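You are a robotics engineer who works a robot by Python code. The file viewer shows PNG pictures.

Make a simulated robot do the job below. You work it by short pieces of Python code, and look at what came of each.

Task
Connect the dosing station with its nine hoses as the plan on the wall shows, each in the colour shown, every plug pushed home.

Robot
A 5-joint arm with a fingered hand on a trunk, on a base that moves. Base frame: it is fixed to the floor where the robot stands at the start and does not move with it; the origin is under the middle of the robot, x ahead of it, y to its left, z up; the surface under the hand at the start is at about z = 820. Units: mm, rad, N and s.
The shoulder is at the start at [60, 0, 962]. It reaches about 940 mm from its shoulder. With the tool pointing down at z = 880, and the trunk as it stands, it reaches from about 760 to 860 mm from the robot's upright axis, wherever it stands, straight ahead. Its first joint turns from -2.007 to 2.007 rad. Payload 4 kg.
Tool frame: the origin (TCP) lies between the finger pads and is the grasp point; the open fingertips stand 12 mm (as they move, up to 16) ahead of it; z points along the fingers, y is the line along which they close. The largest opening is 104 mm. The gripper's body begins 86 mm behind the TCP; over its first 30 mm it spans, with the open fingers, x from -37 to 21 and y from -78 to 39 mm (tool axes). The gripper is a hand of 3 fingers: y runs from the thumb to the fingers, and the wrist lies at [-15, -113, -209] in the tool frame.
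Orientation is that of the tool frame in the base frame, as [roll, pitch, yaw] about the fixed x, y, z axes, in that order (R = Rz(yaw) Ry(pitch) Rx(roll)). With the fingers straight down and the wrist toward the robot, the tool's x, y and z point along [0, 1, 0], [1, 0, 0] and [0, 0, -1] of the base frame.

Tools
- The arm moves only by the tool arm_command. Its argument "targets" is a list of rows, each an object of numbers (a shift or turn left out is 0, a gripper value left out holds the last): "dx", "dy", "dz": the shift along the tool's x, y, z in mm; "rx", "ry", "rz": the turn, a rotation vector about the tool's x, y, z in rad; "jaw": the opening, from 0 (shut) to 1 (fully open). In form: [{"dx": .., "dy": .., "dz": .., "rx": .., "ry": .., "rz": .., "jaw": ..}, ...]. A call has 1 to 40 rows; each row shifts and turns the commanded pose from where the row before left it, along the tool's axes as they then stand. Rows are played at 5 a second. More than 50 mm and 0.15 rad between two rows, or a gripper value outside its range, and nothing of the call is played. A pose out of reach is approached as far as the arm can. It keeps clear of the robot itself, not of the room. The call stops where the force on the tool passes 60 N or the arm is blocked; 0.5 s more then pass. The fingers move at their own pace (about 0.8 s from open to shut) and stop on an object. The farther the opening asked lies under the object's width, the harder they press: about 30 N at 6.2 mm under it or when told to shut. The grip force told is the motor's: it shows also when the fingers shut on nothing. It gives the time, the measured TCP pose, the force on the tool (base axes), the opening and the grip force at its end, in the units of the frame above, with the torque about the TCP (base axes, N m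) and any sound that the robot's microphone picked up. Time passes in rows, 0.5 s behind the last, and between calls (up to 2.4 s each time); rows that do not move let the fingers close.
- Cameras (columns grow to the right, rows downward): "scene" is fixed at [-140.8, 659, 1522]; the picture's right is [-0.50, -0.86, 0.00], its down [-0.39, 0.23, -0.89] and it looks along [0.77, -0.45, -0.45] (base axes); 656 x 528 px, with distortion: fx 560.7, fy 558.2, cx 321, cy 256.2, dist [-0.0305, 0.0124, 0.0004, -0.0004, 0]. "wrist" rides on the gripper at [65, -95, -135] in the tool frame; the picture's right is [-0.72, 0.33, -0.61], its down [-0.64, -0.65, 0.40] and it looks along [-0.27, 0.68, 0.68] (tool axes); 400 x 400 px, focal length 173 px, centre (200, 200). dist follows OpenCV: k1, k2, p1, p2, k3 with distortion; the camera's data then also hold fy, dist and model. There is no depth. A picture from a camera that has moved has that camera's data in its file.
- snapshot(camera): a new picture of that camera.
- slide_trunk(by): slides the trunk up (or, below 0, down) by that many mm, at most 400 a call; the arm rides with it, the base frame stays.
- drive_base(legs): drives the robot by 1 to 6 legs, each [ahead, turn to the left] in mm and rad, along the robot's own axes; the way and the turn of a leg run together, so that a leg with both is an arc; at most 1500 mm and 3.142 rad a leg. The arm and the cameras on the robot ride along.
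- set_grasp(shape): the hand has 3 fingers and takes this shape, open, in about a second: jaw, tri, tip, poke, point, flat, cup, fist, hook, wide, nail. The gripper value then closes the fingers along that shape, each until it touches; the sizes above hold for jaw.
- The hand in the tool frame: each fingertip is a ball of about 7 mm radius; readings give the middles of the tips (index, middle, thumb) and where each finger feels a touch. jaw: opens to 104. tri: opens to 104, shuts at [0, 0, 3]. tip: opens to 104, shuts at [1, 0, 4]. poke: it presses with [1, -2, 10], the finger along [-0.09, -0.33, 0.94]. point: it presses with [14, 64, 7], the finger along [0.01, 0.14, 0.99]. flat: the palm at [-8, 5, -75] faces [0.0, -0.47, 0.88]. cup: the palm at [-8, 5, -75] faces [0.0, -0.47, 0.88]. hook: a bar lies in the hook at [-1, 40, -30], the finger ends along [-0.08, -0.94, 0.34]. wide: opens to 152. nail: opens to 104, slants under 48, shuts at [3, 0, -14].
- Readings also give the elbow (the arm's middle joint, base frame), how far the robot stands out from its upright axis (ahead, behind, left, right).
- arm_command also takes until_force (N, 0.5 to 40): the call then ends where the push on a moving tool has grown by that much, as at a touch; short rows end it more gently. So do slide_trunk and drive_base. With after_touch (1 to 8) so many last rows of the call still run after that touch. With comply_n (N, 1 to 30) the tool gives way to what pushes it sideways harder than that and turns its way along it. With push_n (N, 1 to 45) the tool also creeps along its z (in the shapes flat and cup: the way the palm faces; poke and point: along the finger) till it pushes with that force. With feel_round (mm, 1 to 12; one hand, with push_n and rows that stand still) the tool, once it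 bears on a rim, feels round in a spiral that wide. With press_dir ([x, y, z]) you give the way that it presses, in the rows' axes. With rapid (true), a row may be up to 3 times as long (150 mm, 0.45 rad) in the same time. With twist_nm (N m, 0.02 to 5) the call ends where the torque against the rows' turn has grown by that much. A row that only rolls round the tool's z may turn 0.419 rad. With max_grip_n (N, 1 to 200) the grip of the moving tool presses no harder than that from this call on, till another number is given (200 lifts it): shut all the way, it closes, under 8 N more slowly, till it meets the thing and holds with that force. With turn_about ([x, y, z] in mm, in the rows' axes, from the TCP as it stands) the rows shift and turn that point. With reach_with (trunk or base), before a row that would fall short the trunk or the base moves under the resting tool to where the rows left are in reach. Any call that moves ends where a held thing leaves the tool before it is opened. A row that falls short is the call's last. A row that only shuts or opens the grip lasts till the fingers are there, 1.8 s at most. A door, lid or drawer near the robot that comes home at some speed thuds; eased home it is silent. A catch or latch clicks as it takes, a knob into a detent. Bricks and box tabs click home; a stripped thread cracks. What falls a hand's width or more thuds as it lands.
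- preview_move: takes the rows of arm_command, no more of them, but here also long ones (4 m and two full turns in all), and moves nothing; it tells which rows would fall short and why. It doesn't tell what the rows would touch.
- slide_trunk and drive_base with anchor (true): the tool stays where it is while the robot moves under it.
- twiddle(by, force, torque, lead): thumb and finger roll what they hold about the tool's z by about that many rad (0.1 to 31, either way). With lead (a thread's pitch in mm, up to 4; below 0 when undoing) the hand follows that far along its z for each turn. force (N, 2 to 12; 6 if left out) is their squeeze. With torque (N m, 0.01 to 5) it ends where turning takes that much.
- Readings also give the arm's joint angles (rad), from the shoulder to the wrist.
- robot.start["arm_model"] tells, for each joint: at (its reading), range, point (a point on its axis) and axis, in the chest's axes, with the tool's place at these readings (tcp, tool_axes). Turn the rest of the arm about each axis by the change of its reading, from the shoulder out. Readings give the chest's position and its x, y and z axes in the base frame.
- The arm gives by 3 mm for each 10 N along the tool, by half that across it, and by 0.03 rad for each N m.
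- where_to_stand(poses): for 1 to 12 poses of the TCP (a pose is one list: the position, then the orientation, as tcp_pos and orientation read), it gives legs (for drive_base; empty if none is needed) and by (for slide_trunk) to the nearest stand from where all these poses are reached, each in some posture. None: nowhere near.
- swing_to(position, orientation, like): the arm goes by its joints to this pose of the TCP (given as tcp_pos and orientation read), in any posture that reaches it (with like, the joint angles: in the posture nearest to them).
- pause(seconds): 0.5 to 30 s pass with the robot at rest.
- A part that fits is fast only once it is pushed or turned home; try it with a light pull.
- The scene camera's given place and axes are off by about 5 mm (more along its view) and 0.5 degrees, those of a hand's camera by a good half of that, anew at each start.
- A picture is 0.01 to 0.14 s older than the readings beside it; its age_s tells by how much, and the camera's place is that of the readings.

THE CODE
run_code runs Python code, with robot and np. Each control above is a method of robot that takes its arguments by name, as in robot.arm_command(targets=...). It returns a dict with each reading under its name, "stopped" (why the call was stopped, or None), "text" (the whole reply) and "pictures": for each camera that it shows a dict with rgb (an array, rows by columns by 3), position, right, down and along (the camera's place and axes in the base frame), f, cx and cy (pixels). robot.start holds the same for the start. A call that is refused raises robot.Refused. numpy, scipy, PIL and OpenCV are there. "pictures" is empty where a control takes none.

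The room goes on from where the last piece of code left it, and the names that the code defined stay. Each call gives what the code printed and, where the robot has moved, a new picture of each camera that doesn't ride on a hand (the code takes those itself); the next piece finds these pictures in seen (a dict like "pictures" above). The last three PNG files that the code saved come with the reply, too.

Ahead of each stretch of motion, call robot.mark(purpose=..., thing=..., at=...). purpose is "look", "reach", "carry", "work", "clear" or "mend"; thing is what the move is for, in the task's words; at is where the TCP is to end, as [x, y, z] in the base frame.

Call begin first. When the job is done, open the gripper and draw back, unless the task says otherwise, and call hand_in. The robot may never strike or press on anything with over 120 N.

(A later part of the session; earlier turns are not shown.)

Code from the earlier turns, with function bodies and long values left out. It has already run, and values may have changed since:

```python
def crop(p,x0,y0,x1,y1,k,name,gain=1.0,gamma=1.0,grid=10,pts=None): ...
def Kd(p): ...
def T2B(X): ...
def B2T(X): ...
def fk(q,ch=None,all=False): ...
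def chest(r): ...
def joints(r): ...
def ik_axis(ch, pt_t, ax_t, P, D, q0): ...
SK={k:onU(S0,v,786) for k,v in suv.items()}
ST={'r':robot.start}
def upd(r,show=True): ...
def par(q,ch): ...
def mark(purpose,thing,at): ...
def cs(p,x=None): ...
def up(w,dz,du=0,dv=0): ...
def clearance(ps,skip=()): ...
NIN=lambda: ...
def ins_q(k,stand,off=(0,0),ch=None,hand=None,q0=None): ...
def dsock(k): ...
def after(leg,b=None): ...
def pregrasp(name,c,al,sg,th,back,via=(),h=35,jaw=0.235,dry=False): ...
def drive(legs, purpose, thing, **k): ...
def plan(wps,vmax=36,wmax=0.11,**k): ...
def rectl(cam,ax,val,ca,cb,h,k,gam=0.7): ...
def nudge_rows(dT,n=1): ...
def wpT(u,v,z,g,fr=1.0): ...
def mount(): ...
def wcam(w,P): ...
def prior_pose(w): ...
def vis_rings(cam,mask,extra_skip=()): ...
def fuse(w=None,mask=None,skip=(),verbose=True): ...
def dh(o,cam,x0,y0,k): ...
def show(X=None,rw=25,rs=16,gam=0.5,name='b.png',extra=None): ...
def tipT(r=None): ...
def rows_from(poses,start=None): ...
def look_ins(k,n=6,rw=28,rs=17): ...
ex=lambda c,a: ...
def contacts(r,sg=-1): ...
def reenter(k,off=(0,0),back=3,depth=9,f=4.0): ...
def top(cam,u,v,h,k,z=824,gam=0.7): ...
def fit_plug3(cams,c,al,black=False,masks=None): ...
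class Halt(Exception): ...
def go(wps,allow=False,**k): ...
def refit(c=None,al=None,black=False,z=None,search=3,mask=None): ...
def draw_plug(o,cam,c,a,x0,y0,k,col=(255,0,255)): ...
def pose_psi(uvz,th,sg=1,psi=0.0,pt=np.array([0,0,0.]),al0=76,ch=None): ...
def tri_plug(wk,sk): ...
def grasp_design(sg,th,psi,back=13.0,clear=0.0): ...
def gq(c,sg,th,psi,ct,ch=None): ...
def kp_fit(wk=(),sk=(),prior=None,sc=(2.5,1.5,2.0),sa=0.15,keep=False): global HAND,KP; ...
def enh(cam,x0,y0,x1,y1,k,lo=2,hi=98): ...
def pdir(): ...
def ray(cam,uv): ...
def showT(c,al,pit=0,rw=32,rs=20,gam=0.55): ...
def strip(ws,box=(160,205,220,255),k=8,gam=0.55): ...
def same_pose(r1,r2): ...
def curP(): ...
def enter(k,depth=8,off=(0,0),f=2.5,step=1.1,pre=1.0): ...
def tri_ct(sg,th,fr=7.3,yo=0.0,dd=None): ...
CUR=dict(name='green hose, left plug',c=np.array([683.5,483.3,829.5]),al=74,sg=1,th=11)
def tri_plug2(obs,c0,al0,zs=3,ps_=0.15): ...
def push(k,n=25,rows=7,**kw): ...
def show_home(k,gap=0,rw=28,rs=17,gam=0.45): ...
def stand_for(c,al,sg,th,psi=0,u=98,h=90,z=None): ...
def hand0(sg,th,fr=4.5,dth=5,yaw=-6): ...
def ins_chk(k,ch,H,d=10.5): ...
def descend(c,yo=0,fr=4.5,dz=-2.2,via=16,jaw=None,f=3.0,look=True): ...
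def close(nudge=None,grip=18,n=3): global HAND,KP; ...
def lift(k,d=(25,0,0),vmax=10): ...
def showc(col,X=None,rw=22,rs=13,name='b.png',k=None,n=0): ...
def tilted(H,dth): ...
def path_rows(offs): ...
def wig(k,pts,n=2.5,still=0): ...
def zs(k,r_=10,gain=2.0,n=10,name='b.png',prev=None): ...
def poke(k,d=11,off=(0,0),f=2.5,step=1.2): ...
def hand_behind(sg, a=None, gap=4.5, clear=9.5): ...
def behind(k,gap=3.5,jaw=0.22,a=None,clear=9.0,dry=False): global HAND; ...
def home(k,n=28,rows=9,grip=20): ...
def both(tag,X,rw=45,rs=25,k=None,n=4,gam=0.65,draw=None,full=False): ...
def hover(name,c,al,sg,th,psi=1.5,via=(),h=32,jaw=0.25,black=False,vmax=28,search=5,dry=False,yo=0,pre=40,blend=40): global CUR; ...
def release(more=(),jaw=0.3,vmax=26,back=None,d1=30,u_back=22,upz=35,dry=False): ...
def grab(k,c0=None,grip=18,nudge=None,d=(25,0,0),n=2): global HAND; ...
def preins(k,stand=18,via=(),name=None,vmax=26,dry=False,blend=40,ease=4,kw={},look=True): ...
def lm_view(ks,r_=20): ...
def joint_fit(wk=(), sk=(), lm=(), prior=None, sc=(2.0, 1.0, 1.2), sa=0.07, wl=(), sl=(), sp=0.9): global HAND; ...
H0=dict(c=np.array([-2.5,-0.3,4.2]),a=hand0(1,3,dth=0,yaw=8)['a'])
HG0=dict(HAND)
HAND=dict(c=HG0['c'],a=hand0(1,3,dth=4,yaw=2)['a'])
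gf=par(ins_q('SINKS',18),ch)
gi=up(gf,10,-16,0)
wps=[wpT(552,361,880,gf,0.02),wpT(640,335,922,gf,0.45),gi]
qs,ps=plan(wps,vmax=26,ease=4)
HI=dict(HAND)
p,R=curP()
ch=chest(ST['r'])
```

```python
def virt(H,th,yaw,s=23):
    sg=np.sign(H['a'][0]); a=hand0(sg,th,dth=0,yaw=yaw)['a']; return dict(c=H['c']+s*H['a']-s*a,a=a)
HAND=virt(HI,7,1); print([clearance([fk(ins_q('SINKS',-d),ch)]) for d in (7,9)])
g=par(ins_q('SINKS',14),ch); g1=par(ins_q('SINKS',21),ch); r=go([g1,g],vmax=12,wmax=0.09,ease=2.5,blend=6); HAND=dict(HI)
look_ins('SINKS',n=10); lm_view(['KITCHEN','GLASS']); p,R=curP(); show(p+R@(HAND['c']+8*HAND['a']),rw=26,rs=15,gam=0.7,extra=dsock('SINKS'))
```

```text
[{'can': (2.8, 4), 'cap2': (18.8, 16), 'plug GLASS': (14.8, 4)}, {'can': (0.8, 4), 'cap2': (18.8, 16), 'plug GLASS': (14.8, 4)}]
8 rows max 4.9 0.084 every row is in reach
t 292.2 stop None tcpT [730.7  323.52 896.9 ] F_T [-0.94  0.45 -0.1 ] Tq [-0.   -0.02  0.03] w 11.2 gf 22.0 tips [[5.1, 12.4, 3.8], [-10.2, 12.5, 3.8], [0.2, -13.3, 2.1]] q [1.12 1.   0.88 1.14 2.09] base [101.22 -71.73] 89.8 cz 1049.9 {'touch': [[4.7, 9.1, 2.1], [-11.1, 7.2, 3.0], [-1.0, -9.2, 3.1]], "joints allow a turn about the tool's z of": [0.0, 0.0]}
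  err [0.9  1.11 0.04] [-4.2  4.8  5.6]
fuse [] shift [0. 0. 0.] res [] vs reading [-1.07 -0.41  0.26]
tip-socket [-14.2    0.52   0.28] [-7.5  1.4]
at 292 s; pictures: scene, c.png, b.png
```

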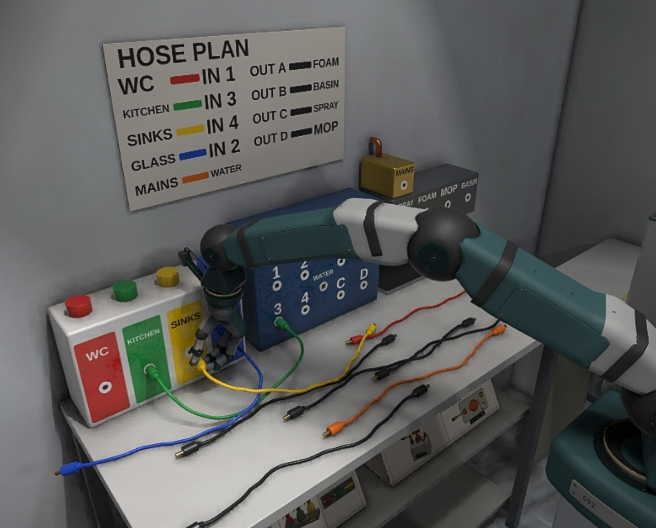

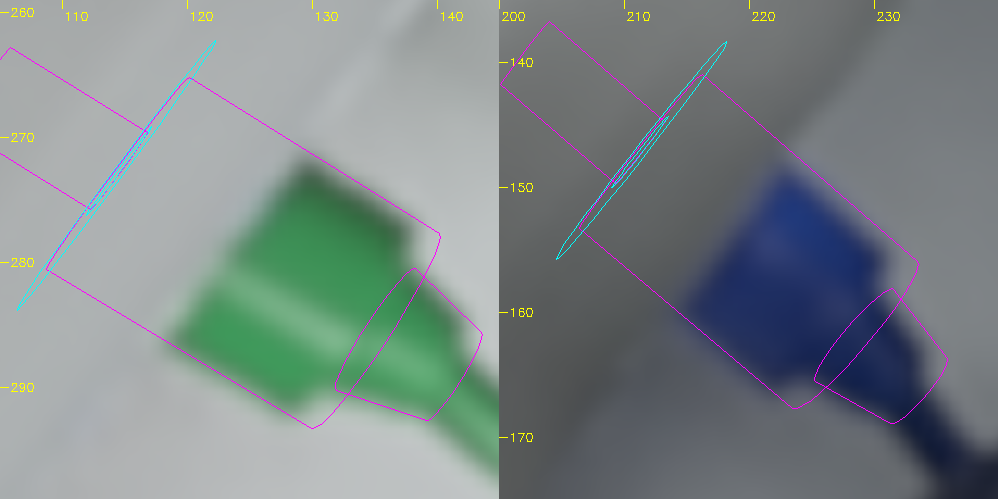

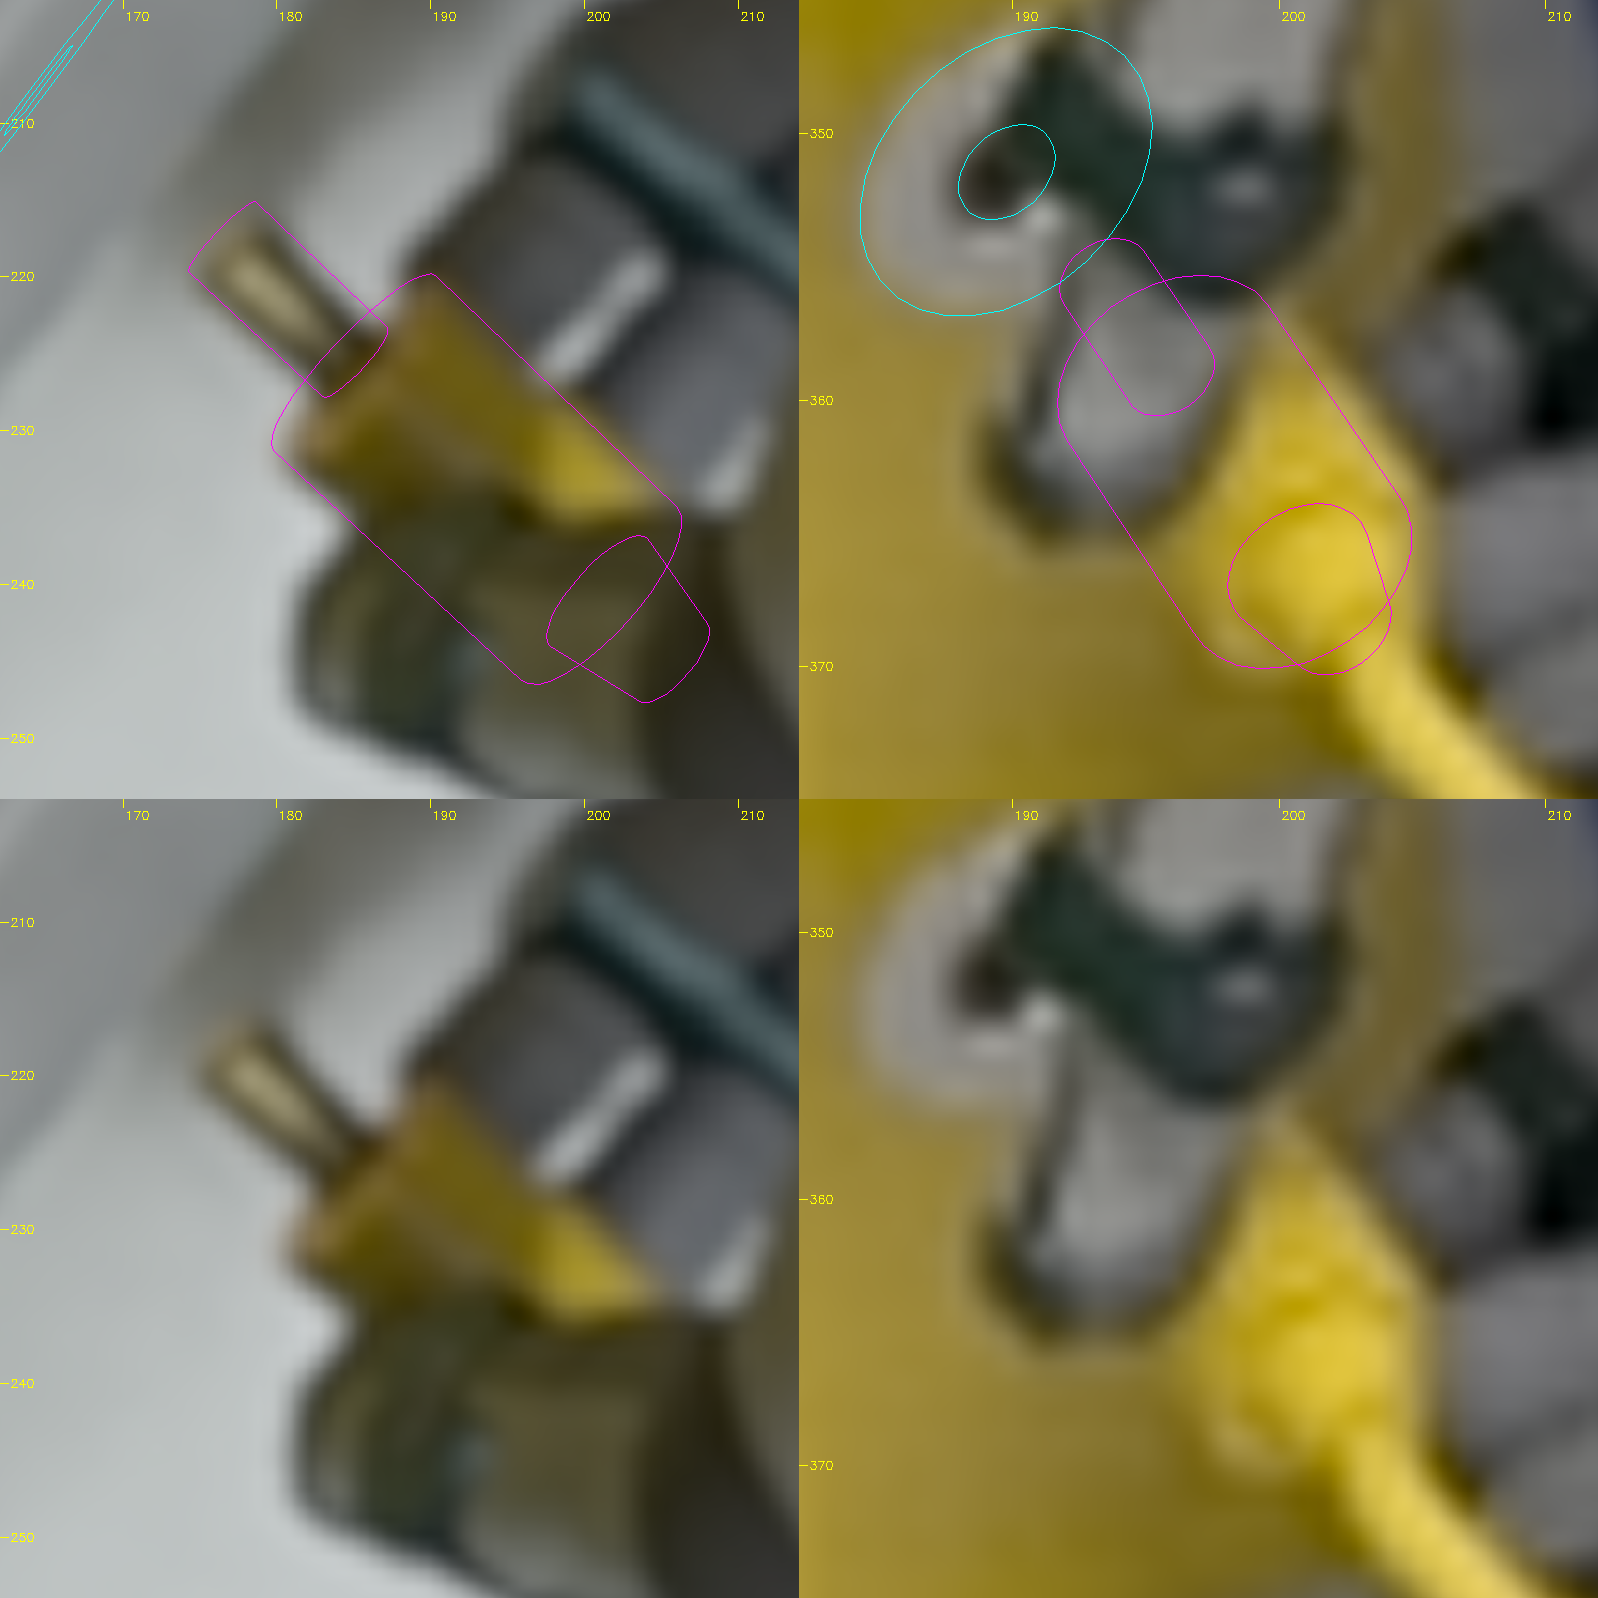

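```python
joint_fit(wk=[(21,(178.6,219.9),0.4),(11.5,(185.9,226.4),0.6)],wl=[(-7,(198.2,239.0),0.8)],sk=[(-11.5,(200.6,365.7),0.5),(-19,(202.6,368.8),0.7)],
  lm=[('KITCHEN',-10.7,(133.1,285.2),0.5),('GLASS',-10.7,(226.3,161.5),0.6)],prior=HI,sa=(0.035,0.04),sc=(0.6,0.5,0.6))
def approach(k,face=2.5,depth=7.5,f=2.3,off=None,slow=0.7):
    # straight in from the stand-off with no turn; the side error is taken out over the first rows
    t=tipT()[0]; p,R=curP(); t23=B2T(p+R@(HAND['c']+23*HAND['a']))-SK[k]; d0=(t-SK[k])[0]; o=-t23[1:]+(np.zeros(2) if off is None else np.array(off)); print('side corr',o)
    ch=chest(ST['r']); q0=joints(ST['r']); pt=HAND['c']+23*HAND['a']; pf,Rf=fk(q0,ch); P=pf+Rf@pt; D=Rf@HAND['a']; ps=[]; q=q0
    D1=face-1.8-d0; n1=max(2,int(np.ceil(D1/3.2))); w=np.minimum(1,np.minimum(np.arange(n1)+0.8,n1-np.arange(n1)-0.4)/1.5); S1=np.cumsum(w)/w.sum()*D1
    Ss=list(S1)+list(D1+np.arange(slow,depth-face+1.8+1e-6,slow))
    for i,s_ in enumerate(Ss):
        q,e=ik_axis(ch,pt,HAND['a'],P+T2B([0,*(o*min(1,(i+1)/2))])+NIN()*s_,D,q); assert e<0.05; ps.append(fk(q,ch))
    print(len(ps),'rows, slow from',n1+1,clearance(ps[-1:])); mark('work','push the plug into '+k,ps[-1][0])
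    r=upd(robot.arm_command(targets=rows_from(ps,start=(pf,Rf)),until_force=f)); t=tipT()[0]-SK[k]; print('tip-socket',t); return t
t=approach('SINKS',face=3.0,depth=8.5)
both('in',T2B(SK['SINKS']),n=8); fuse(); print(tipT()[0]-SK['SINKS']); p,R=curP(); show(p+R@(HAND['c']+8*HAND['a']),rw=26,rs=15,gam=0.7,extra=dsock('SINKS'))
```

```text
shift [-0.31 -0.85  0.13] c [-0.87 -1.43  3.42] theta 0.6 yaw 5.8 res [ 0.2 -0.3  0.6 -0.1  0.5  0.1 -1.1 -0.5  0.5  0.7  0.7 -0.2 -0.6] tip sd [0.46 0.55 1.18]
tip-socket [-14.61  -0.11   0.57] [-7.79  1.56]
side corr [-0.3  -0.49]
15 rows, slow from 6 {'can': (0.7, 6), 'cap2': (18.8, 16), 'plug GLASS': (16.1, 4)}
t 295.4 stop stopped in row 14: the force on the tool changed by as much as was asked; the commanded pose now lies on the row's line, as far along as the tool got tcpT [749.99 322.66 897.  ] F_T [-1.48 -0.38 -0.7 ] Tq [0.   0.   0.05] w 11.8 gf 21.6 tips [[5.1, 12.4, 3.8], [-10.7, 10.6, 3.2], [0.8, -13.8, 3.6]] q [1.13 1.1  0.7  1.23 2.08] base [101.22 -71.73] 89.8 cz 1049.9 {'touch': [[4.9, 8.1, 2.1], [-10.6, 6.8, 3.6], [-0.7, -8.6, 2.4]], "joints allow a turn about the tool's z of": [0.0, 0.0], 'stopped in row 14': "the force on the tool changed by as much as was asked; the commanded pose now lies on the row's line, as far along as the tool got"}
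tip-socket [6.05 0.05 0.29]
fuse [] shift [0. 0. 0.] res [] vs reading [ 0.07 -0.31 -0.5 ]
[ 6.12 -0.23 -0.21]
at 295 s; pictures: scene, b.png
```

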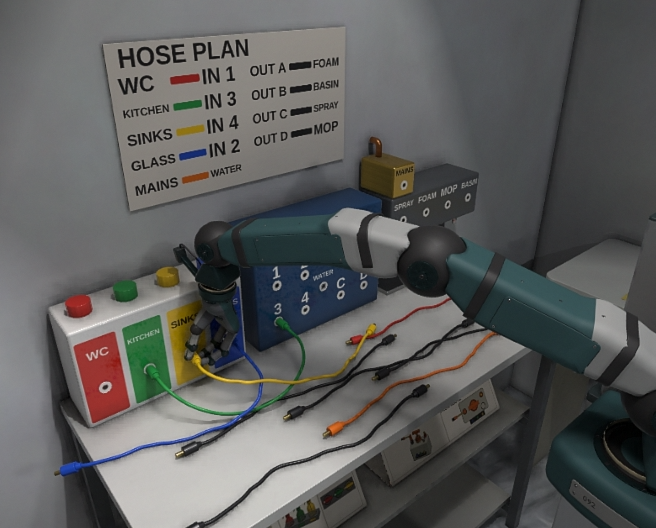

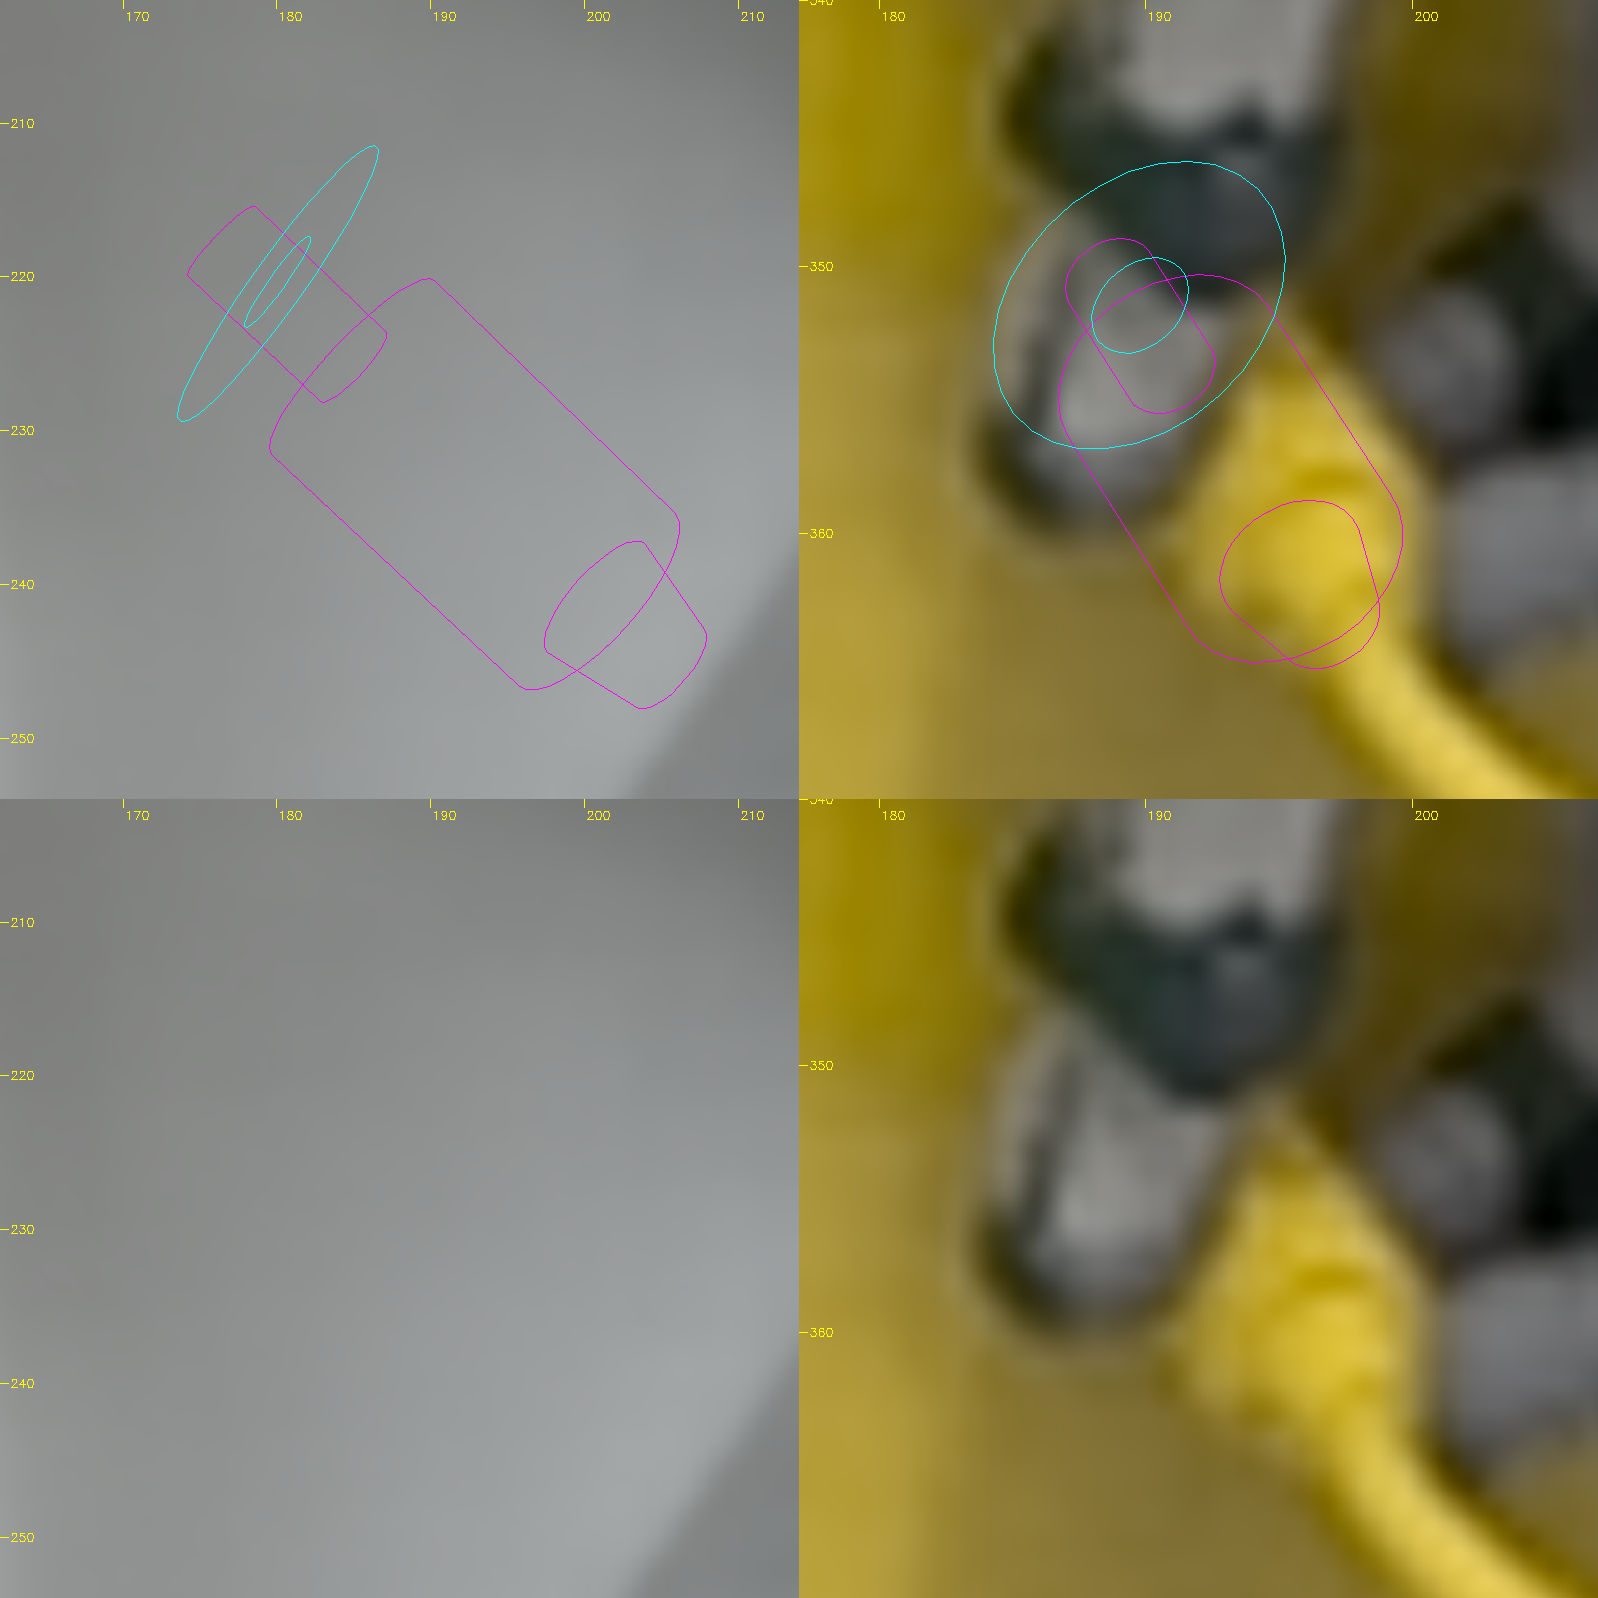

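```python
t=poke('SINKS',d=5.2,f=8,step=1.3)
both('in',T2B(SK['SINKS']),n=8); fuse(); print(tipT()[0]-SK['SINKS']); show_home('SINKS',gap=5,gam=0.7)
```

```text
t 296.5 stop None tcpT [752.93 323.32 896.7 ] F_T [-8.08 -2.49 -1.4 ] Tq [0.01 0.03 0.  ] w 11.8 gf 22.0 tips [[5.1, 12.4, 3.8], [-11.2, 12.3, 3.0], [-1.1, -13.1, 2.2]] q [1.13 1.12 0.66 1.25 2.08] base [101.2  -71.83] 89.8 cz 1049.9 {'touch': [[5.2, 7.3, 2.8], [-10.8, 7.0, 2.6], [-1.7, -7.8, 3.1]], "joints allow a turn about the tool's z of": [0.0, 0.0]}
tip-socket [ 8.98  0.73 -0.09]
fuse [] shift [0. 0. 0.] res [] vs reading [-0.59 -0.88 -0.33]
[ 8.39 -0.14 -0.41]
at 296 s; pictures: scene, b.png
```

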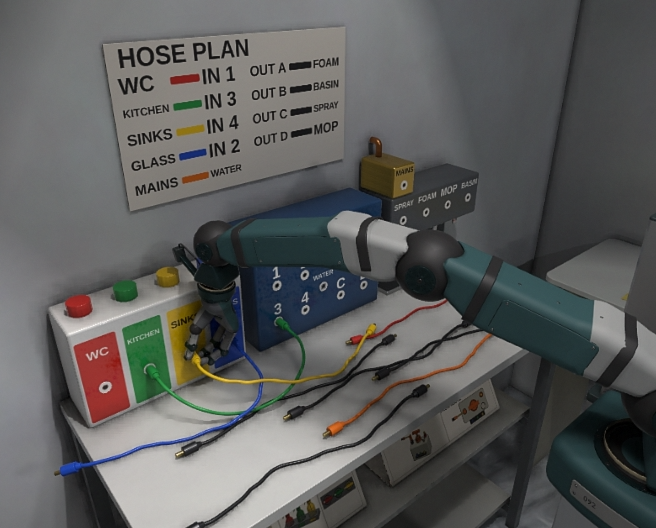

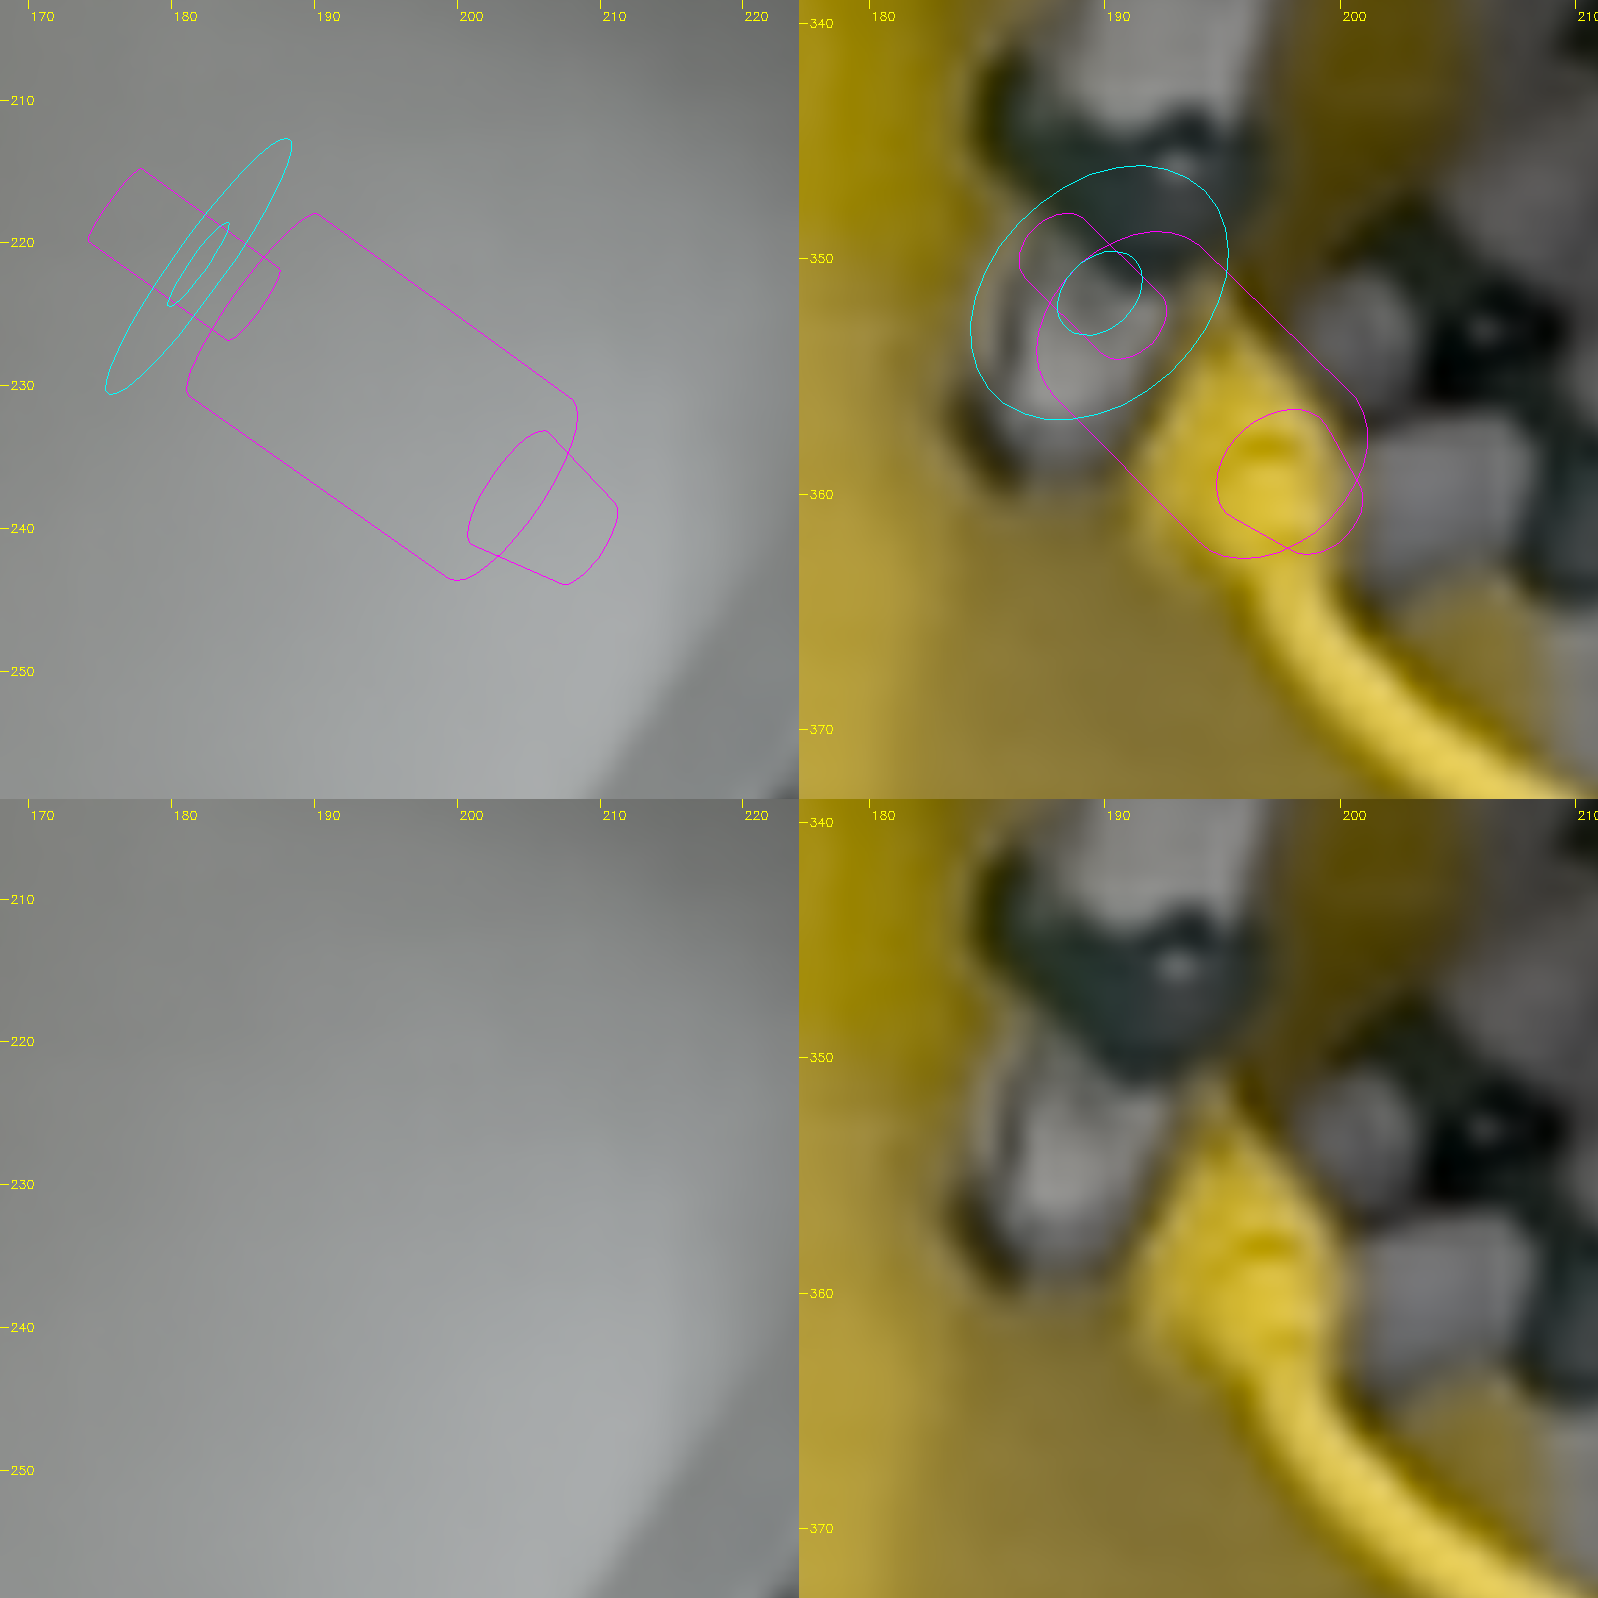

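```python
t=poke('SINKS',d=2.4,off=(-2.2,-0.6),f=8,step=1.2)
both('in',T2B(SK['SINKS']),n=8); fuse(); print(tipT()[0]-SK['SINKS']); show_home('SINKS',gap=5,gam=0.7); crop(cs(ST['S']),40,290,410,490,4,'c.png',gamma=0.8,grid=20);
```

```text
t 297.4 stop None tcpT [753.92 321.24 896.4 ] F_T [-9.57 -1.05  0.1 ] Tq [ 0.01  0.05 -0.02] w 11.7 gf 21.6 tips [[4.6, 11.8, 2.7], [-11.2, 12.3, 3.0], [-1.4, -12.7, 1.3]] q [1.14 1.14 0.63 1.26 2.08] base [101.22 -71.73] 89.8 cz 1050.8 {'touch': [[5.3, 8.7, 2.7], [-10.6, 7.7, 3.2], [-2.3, -9.0, 3.2]], "joints allow a turn about the tool's z of": [0.0, 0.0]}
tip-socket [ 9.98 -1.34 -0.39]
fuse [] shift [0. 0. 0.] res [] vs reading [ 0.5  -0.19 -0.24]
[10.48 -1.51 -0.64]
at 297 s; pictures: scene, b.png, c.png
```

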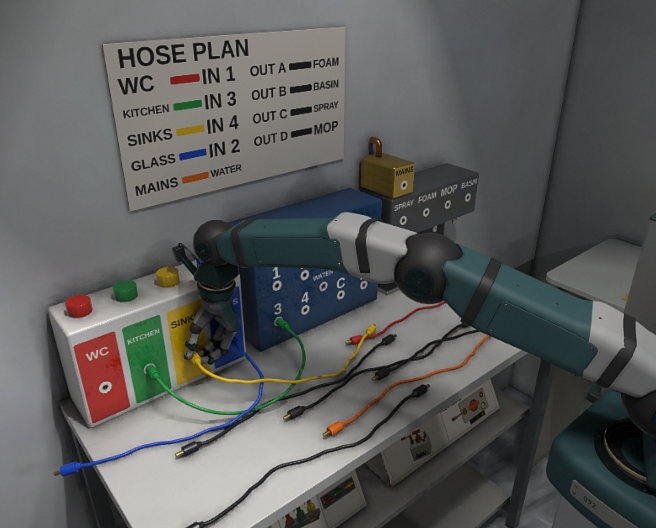

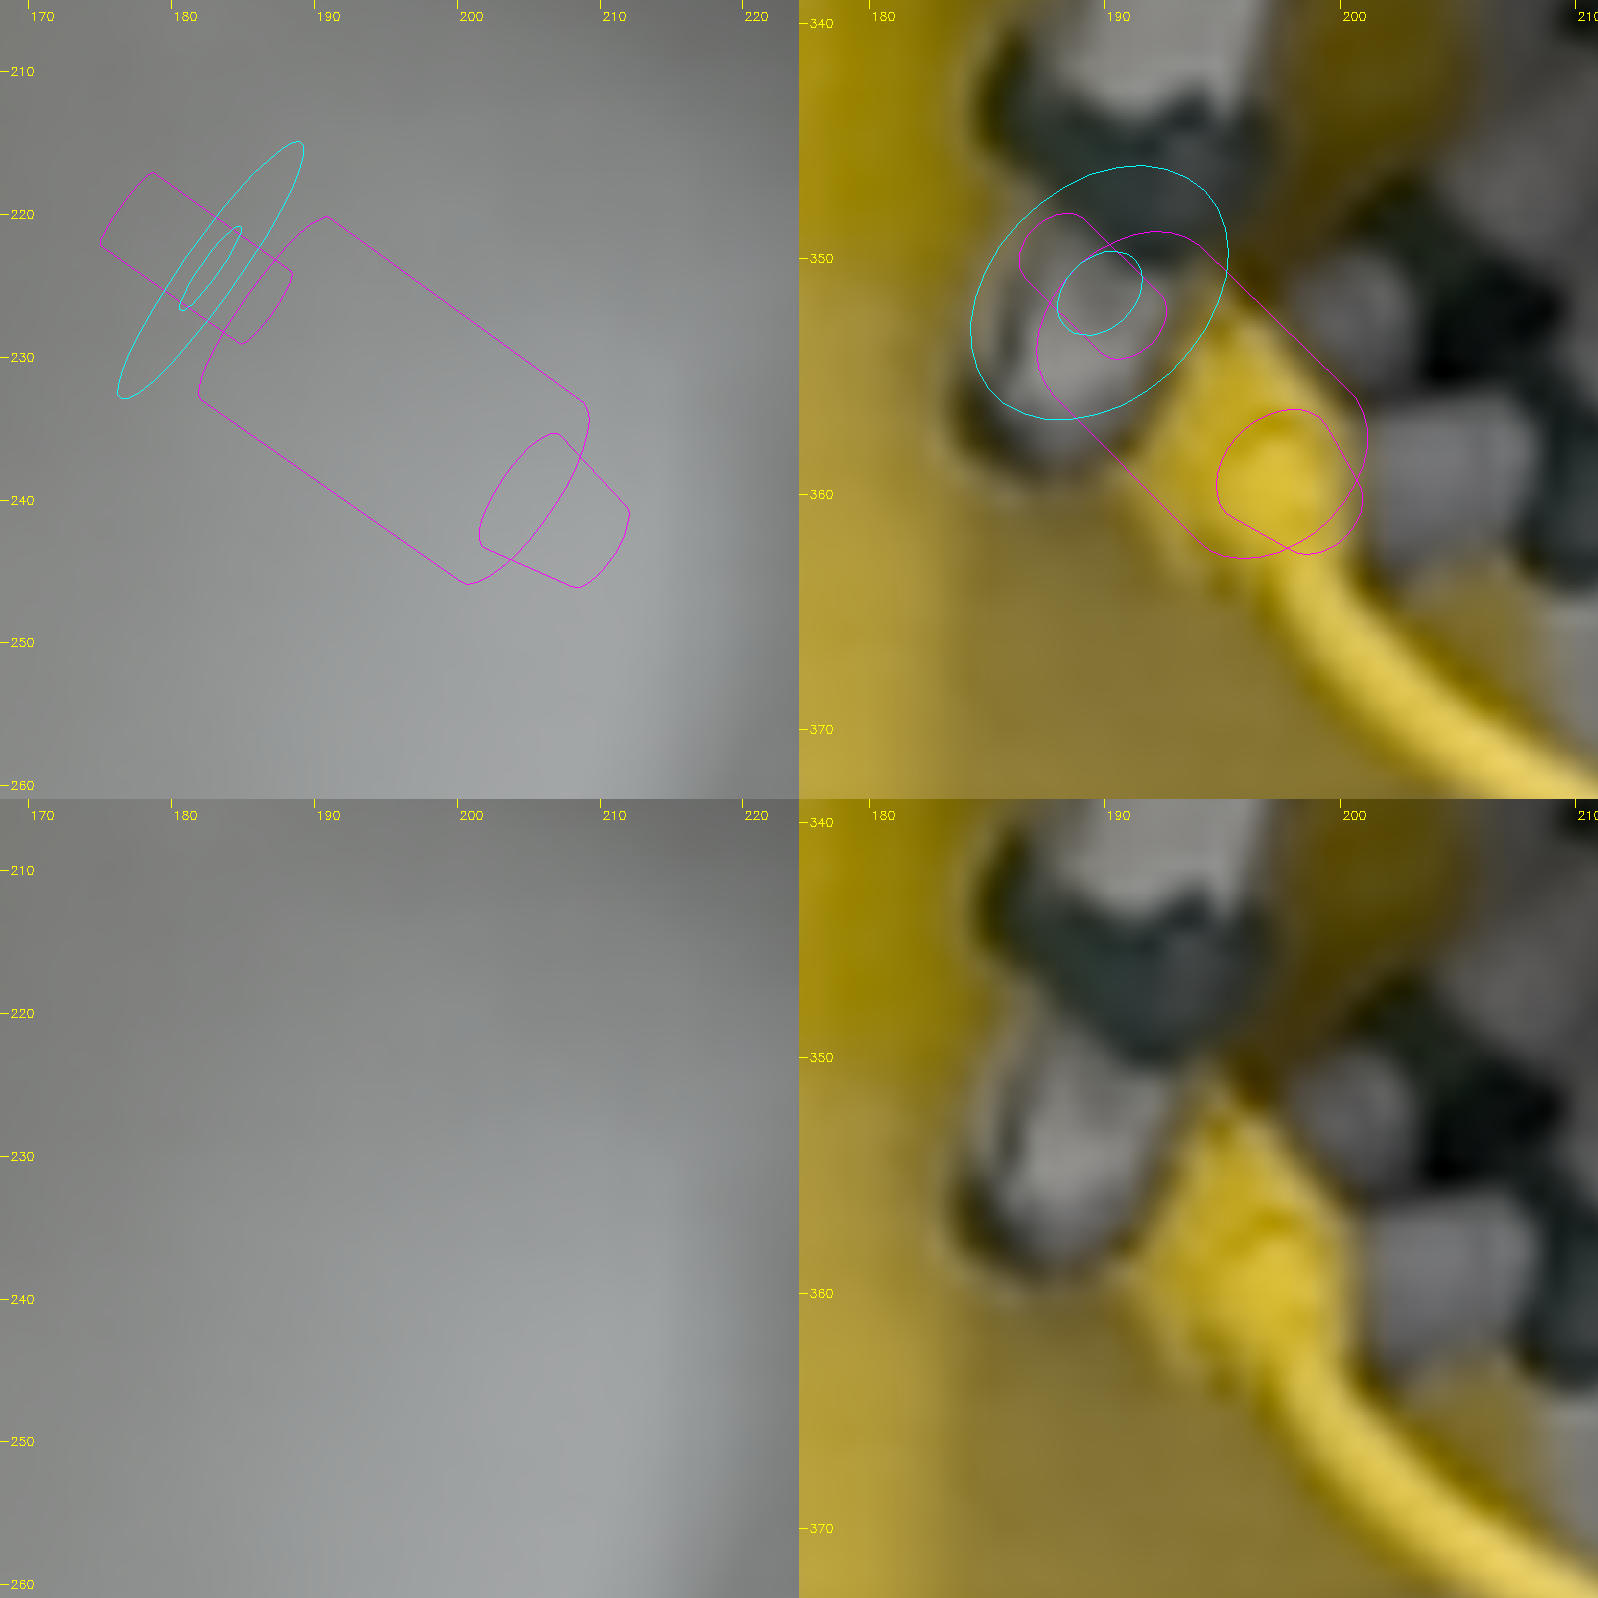

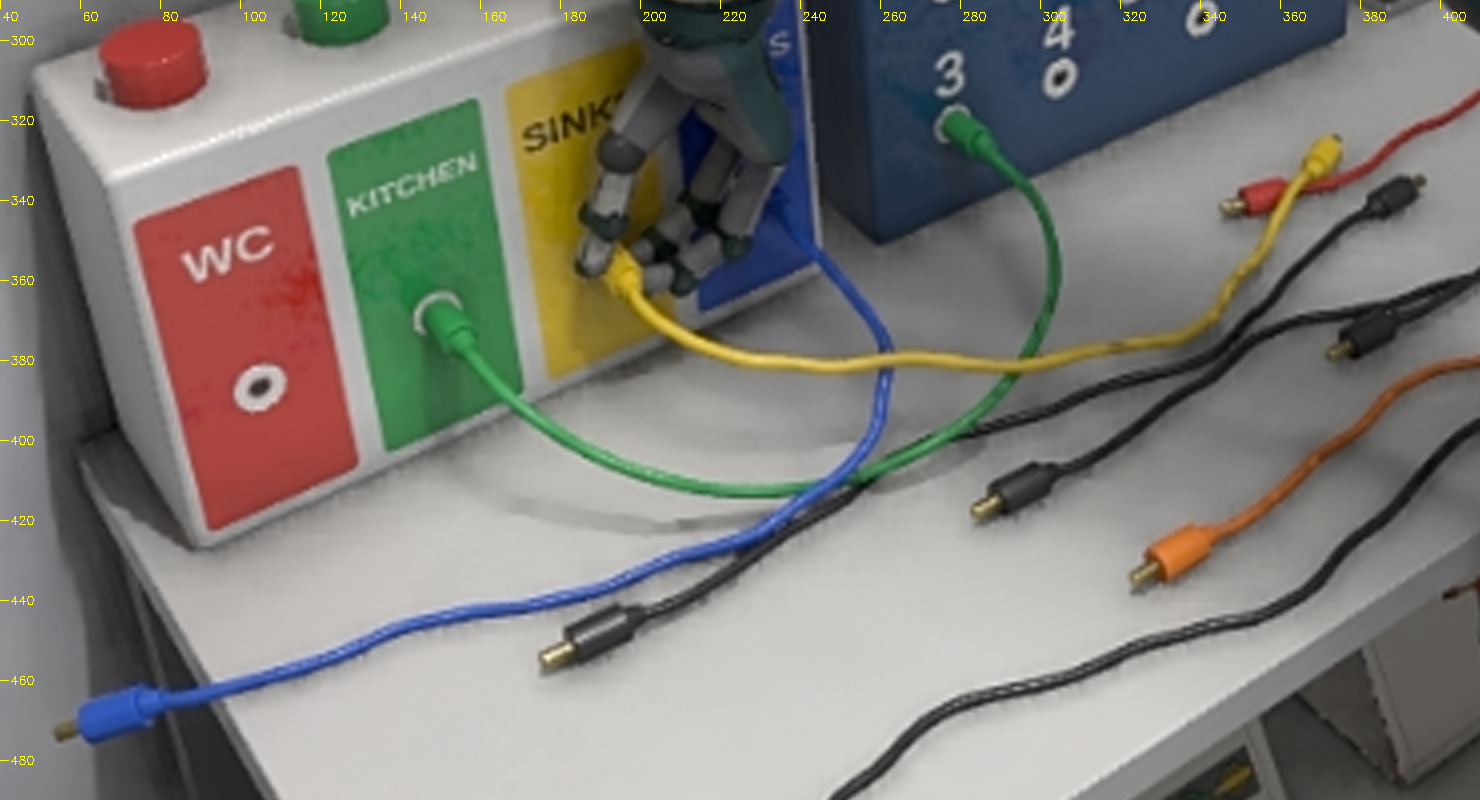

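```python
r=behind('SINKS',gap=4.5,clear=8.5); both('behind',T2B(SK['SINKS']),n=8); fuse(); print(tipT()[0]-SK['SINKS']); show_home('SINKS',gap=4.5,gam=0.7)
```

```text
to [725.8  319.95 897.58] 6 {'can': (27.8, 6), 'cap2': (27.5, 16), 'plug GLASS': (12.5, 4)} {'can': (20.3, 6), 'cap2': (23.5, 16), 'plug GLASS': (12.4, 4)}
t 299.0 stop None tcpT [726.12 320.08 897.8 ] F_T [ 0.05  0.3  -0.5 ] Tq [-0.01  0.02 -0.01] w 23.5 gf 0.1 tips [[5.5, 18.2, 3.8], [-11.3, 17.8, 4.1], [-1.6, -18.5, 3.0]] q [1.12 0.98 0.92 1.13 2.09] base [101.22 -71.73] 89.8 cz 1049.5 {"joints allow a turn about the tool's z of": [0.0, 0.0]}
fuse [] shift [0. 0. 0.] res [] vs reading [-0.03  0.12 -0.45]
[ 9.8   0.14 -0.02]
at 299 s; pictures: scene, b.png
```

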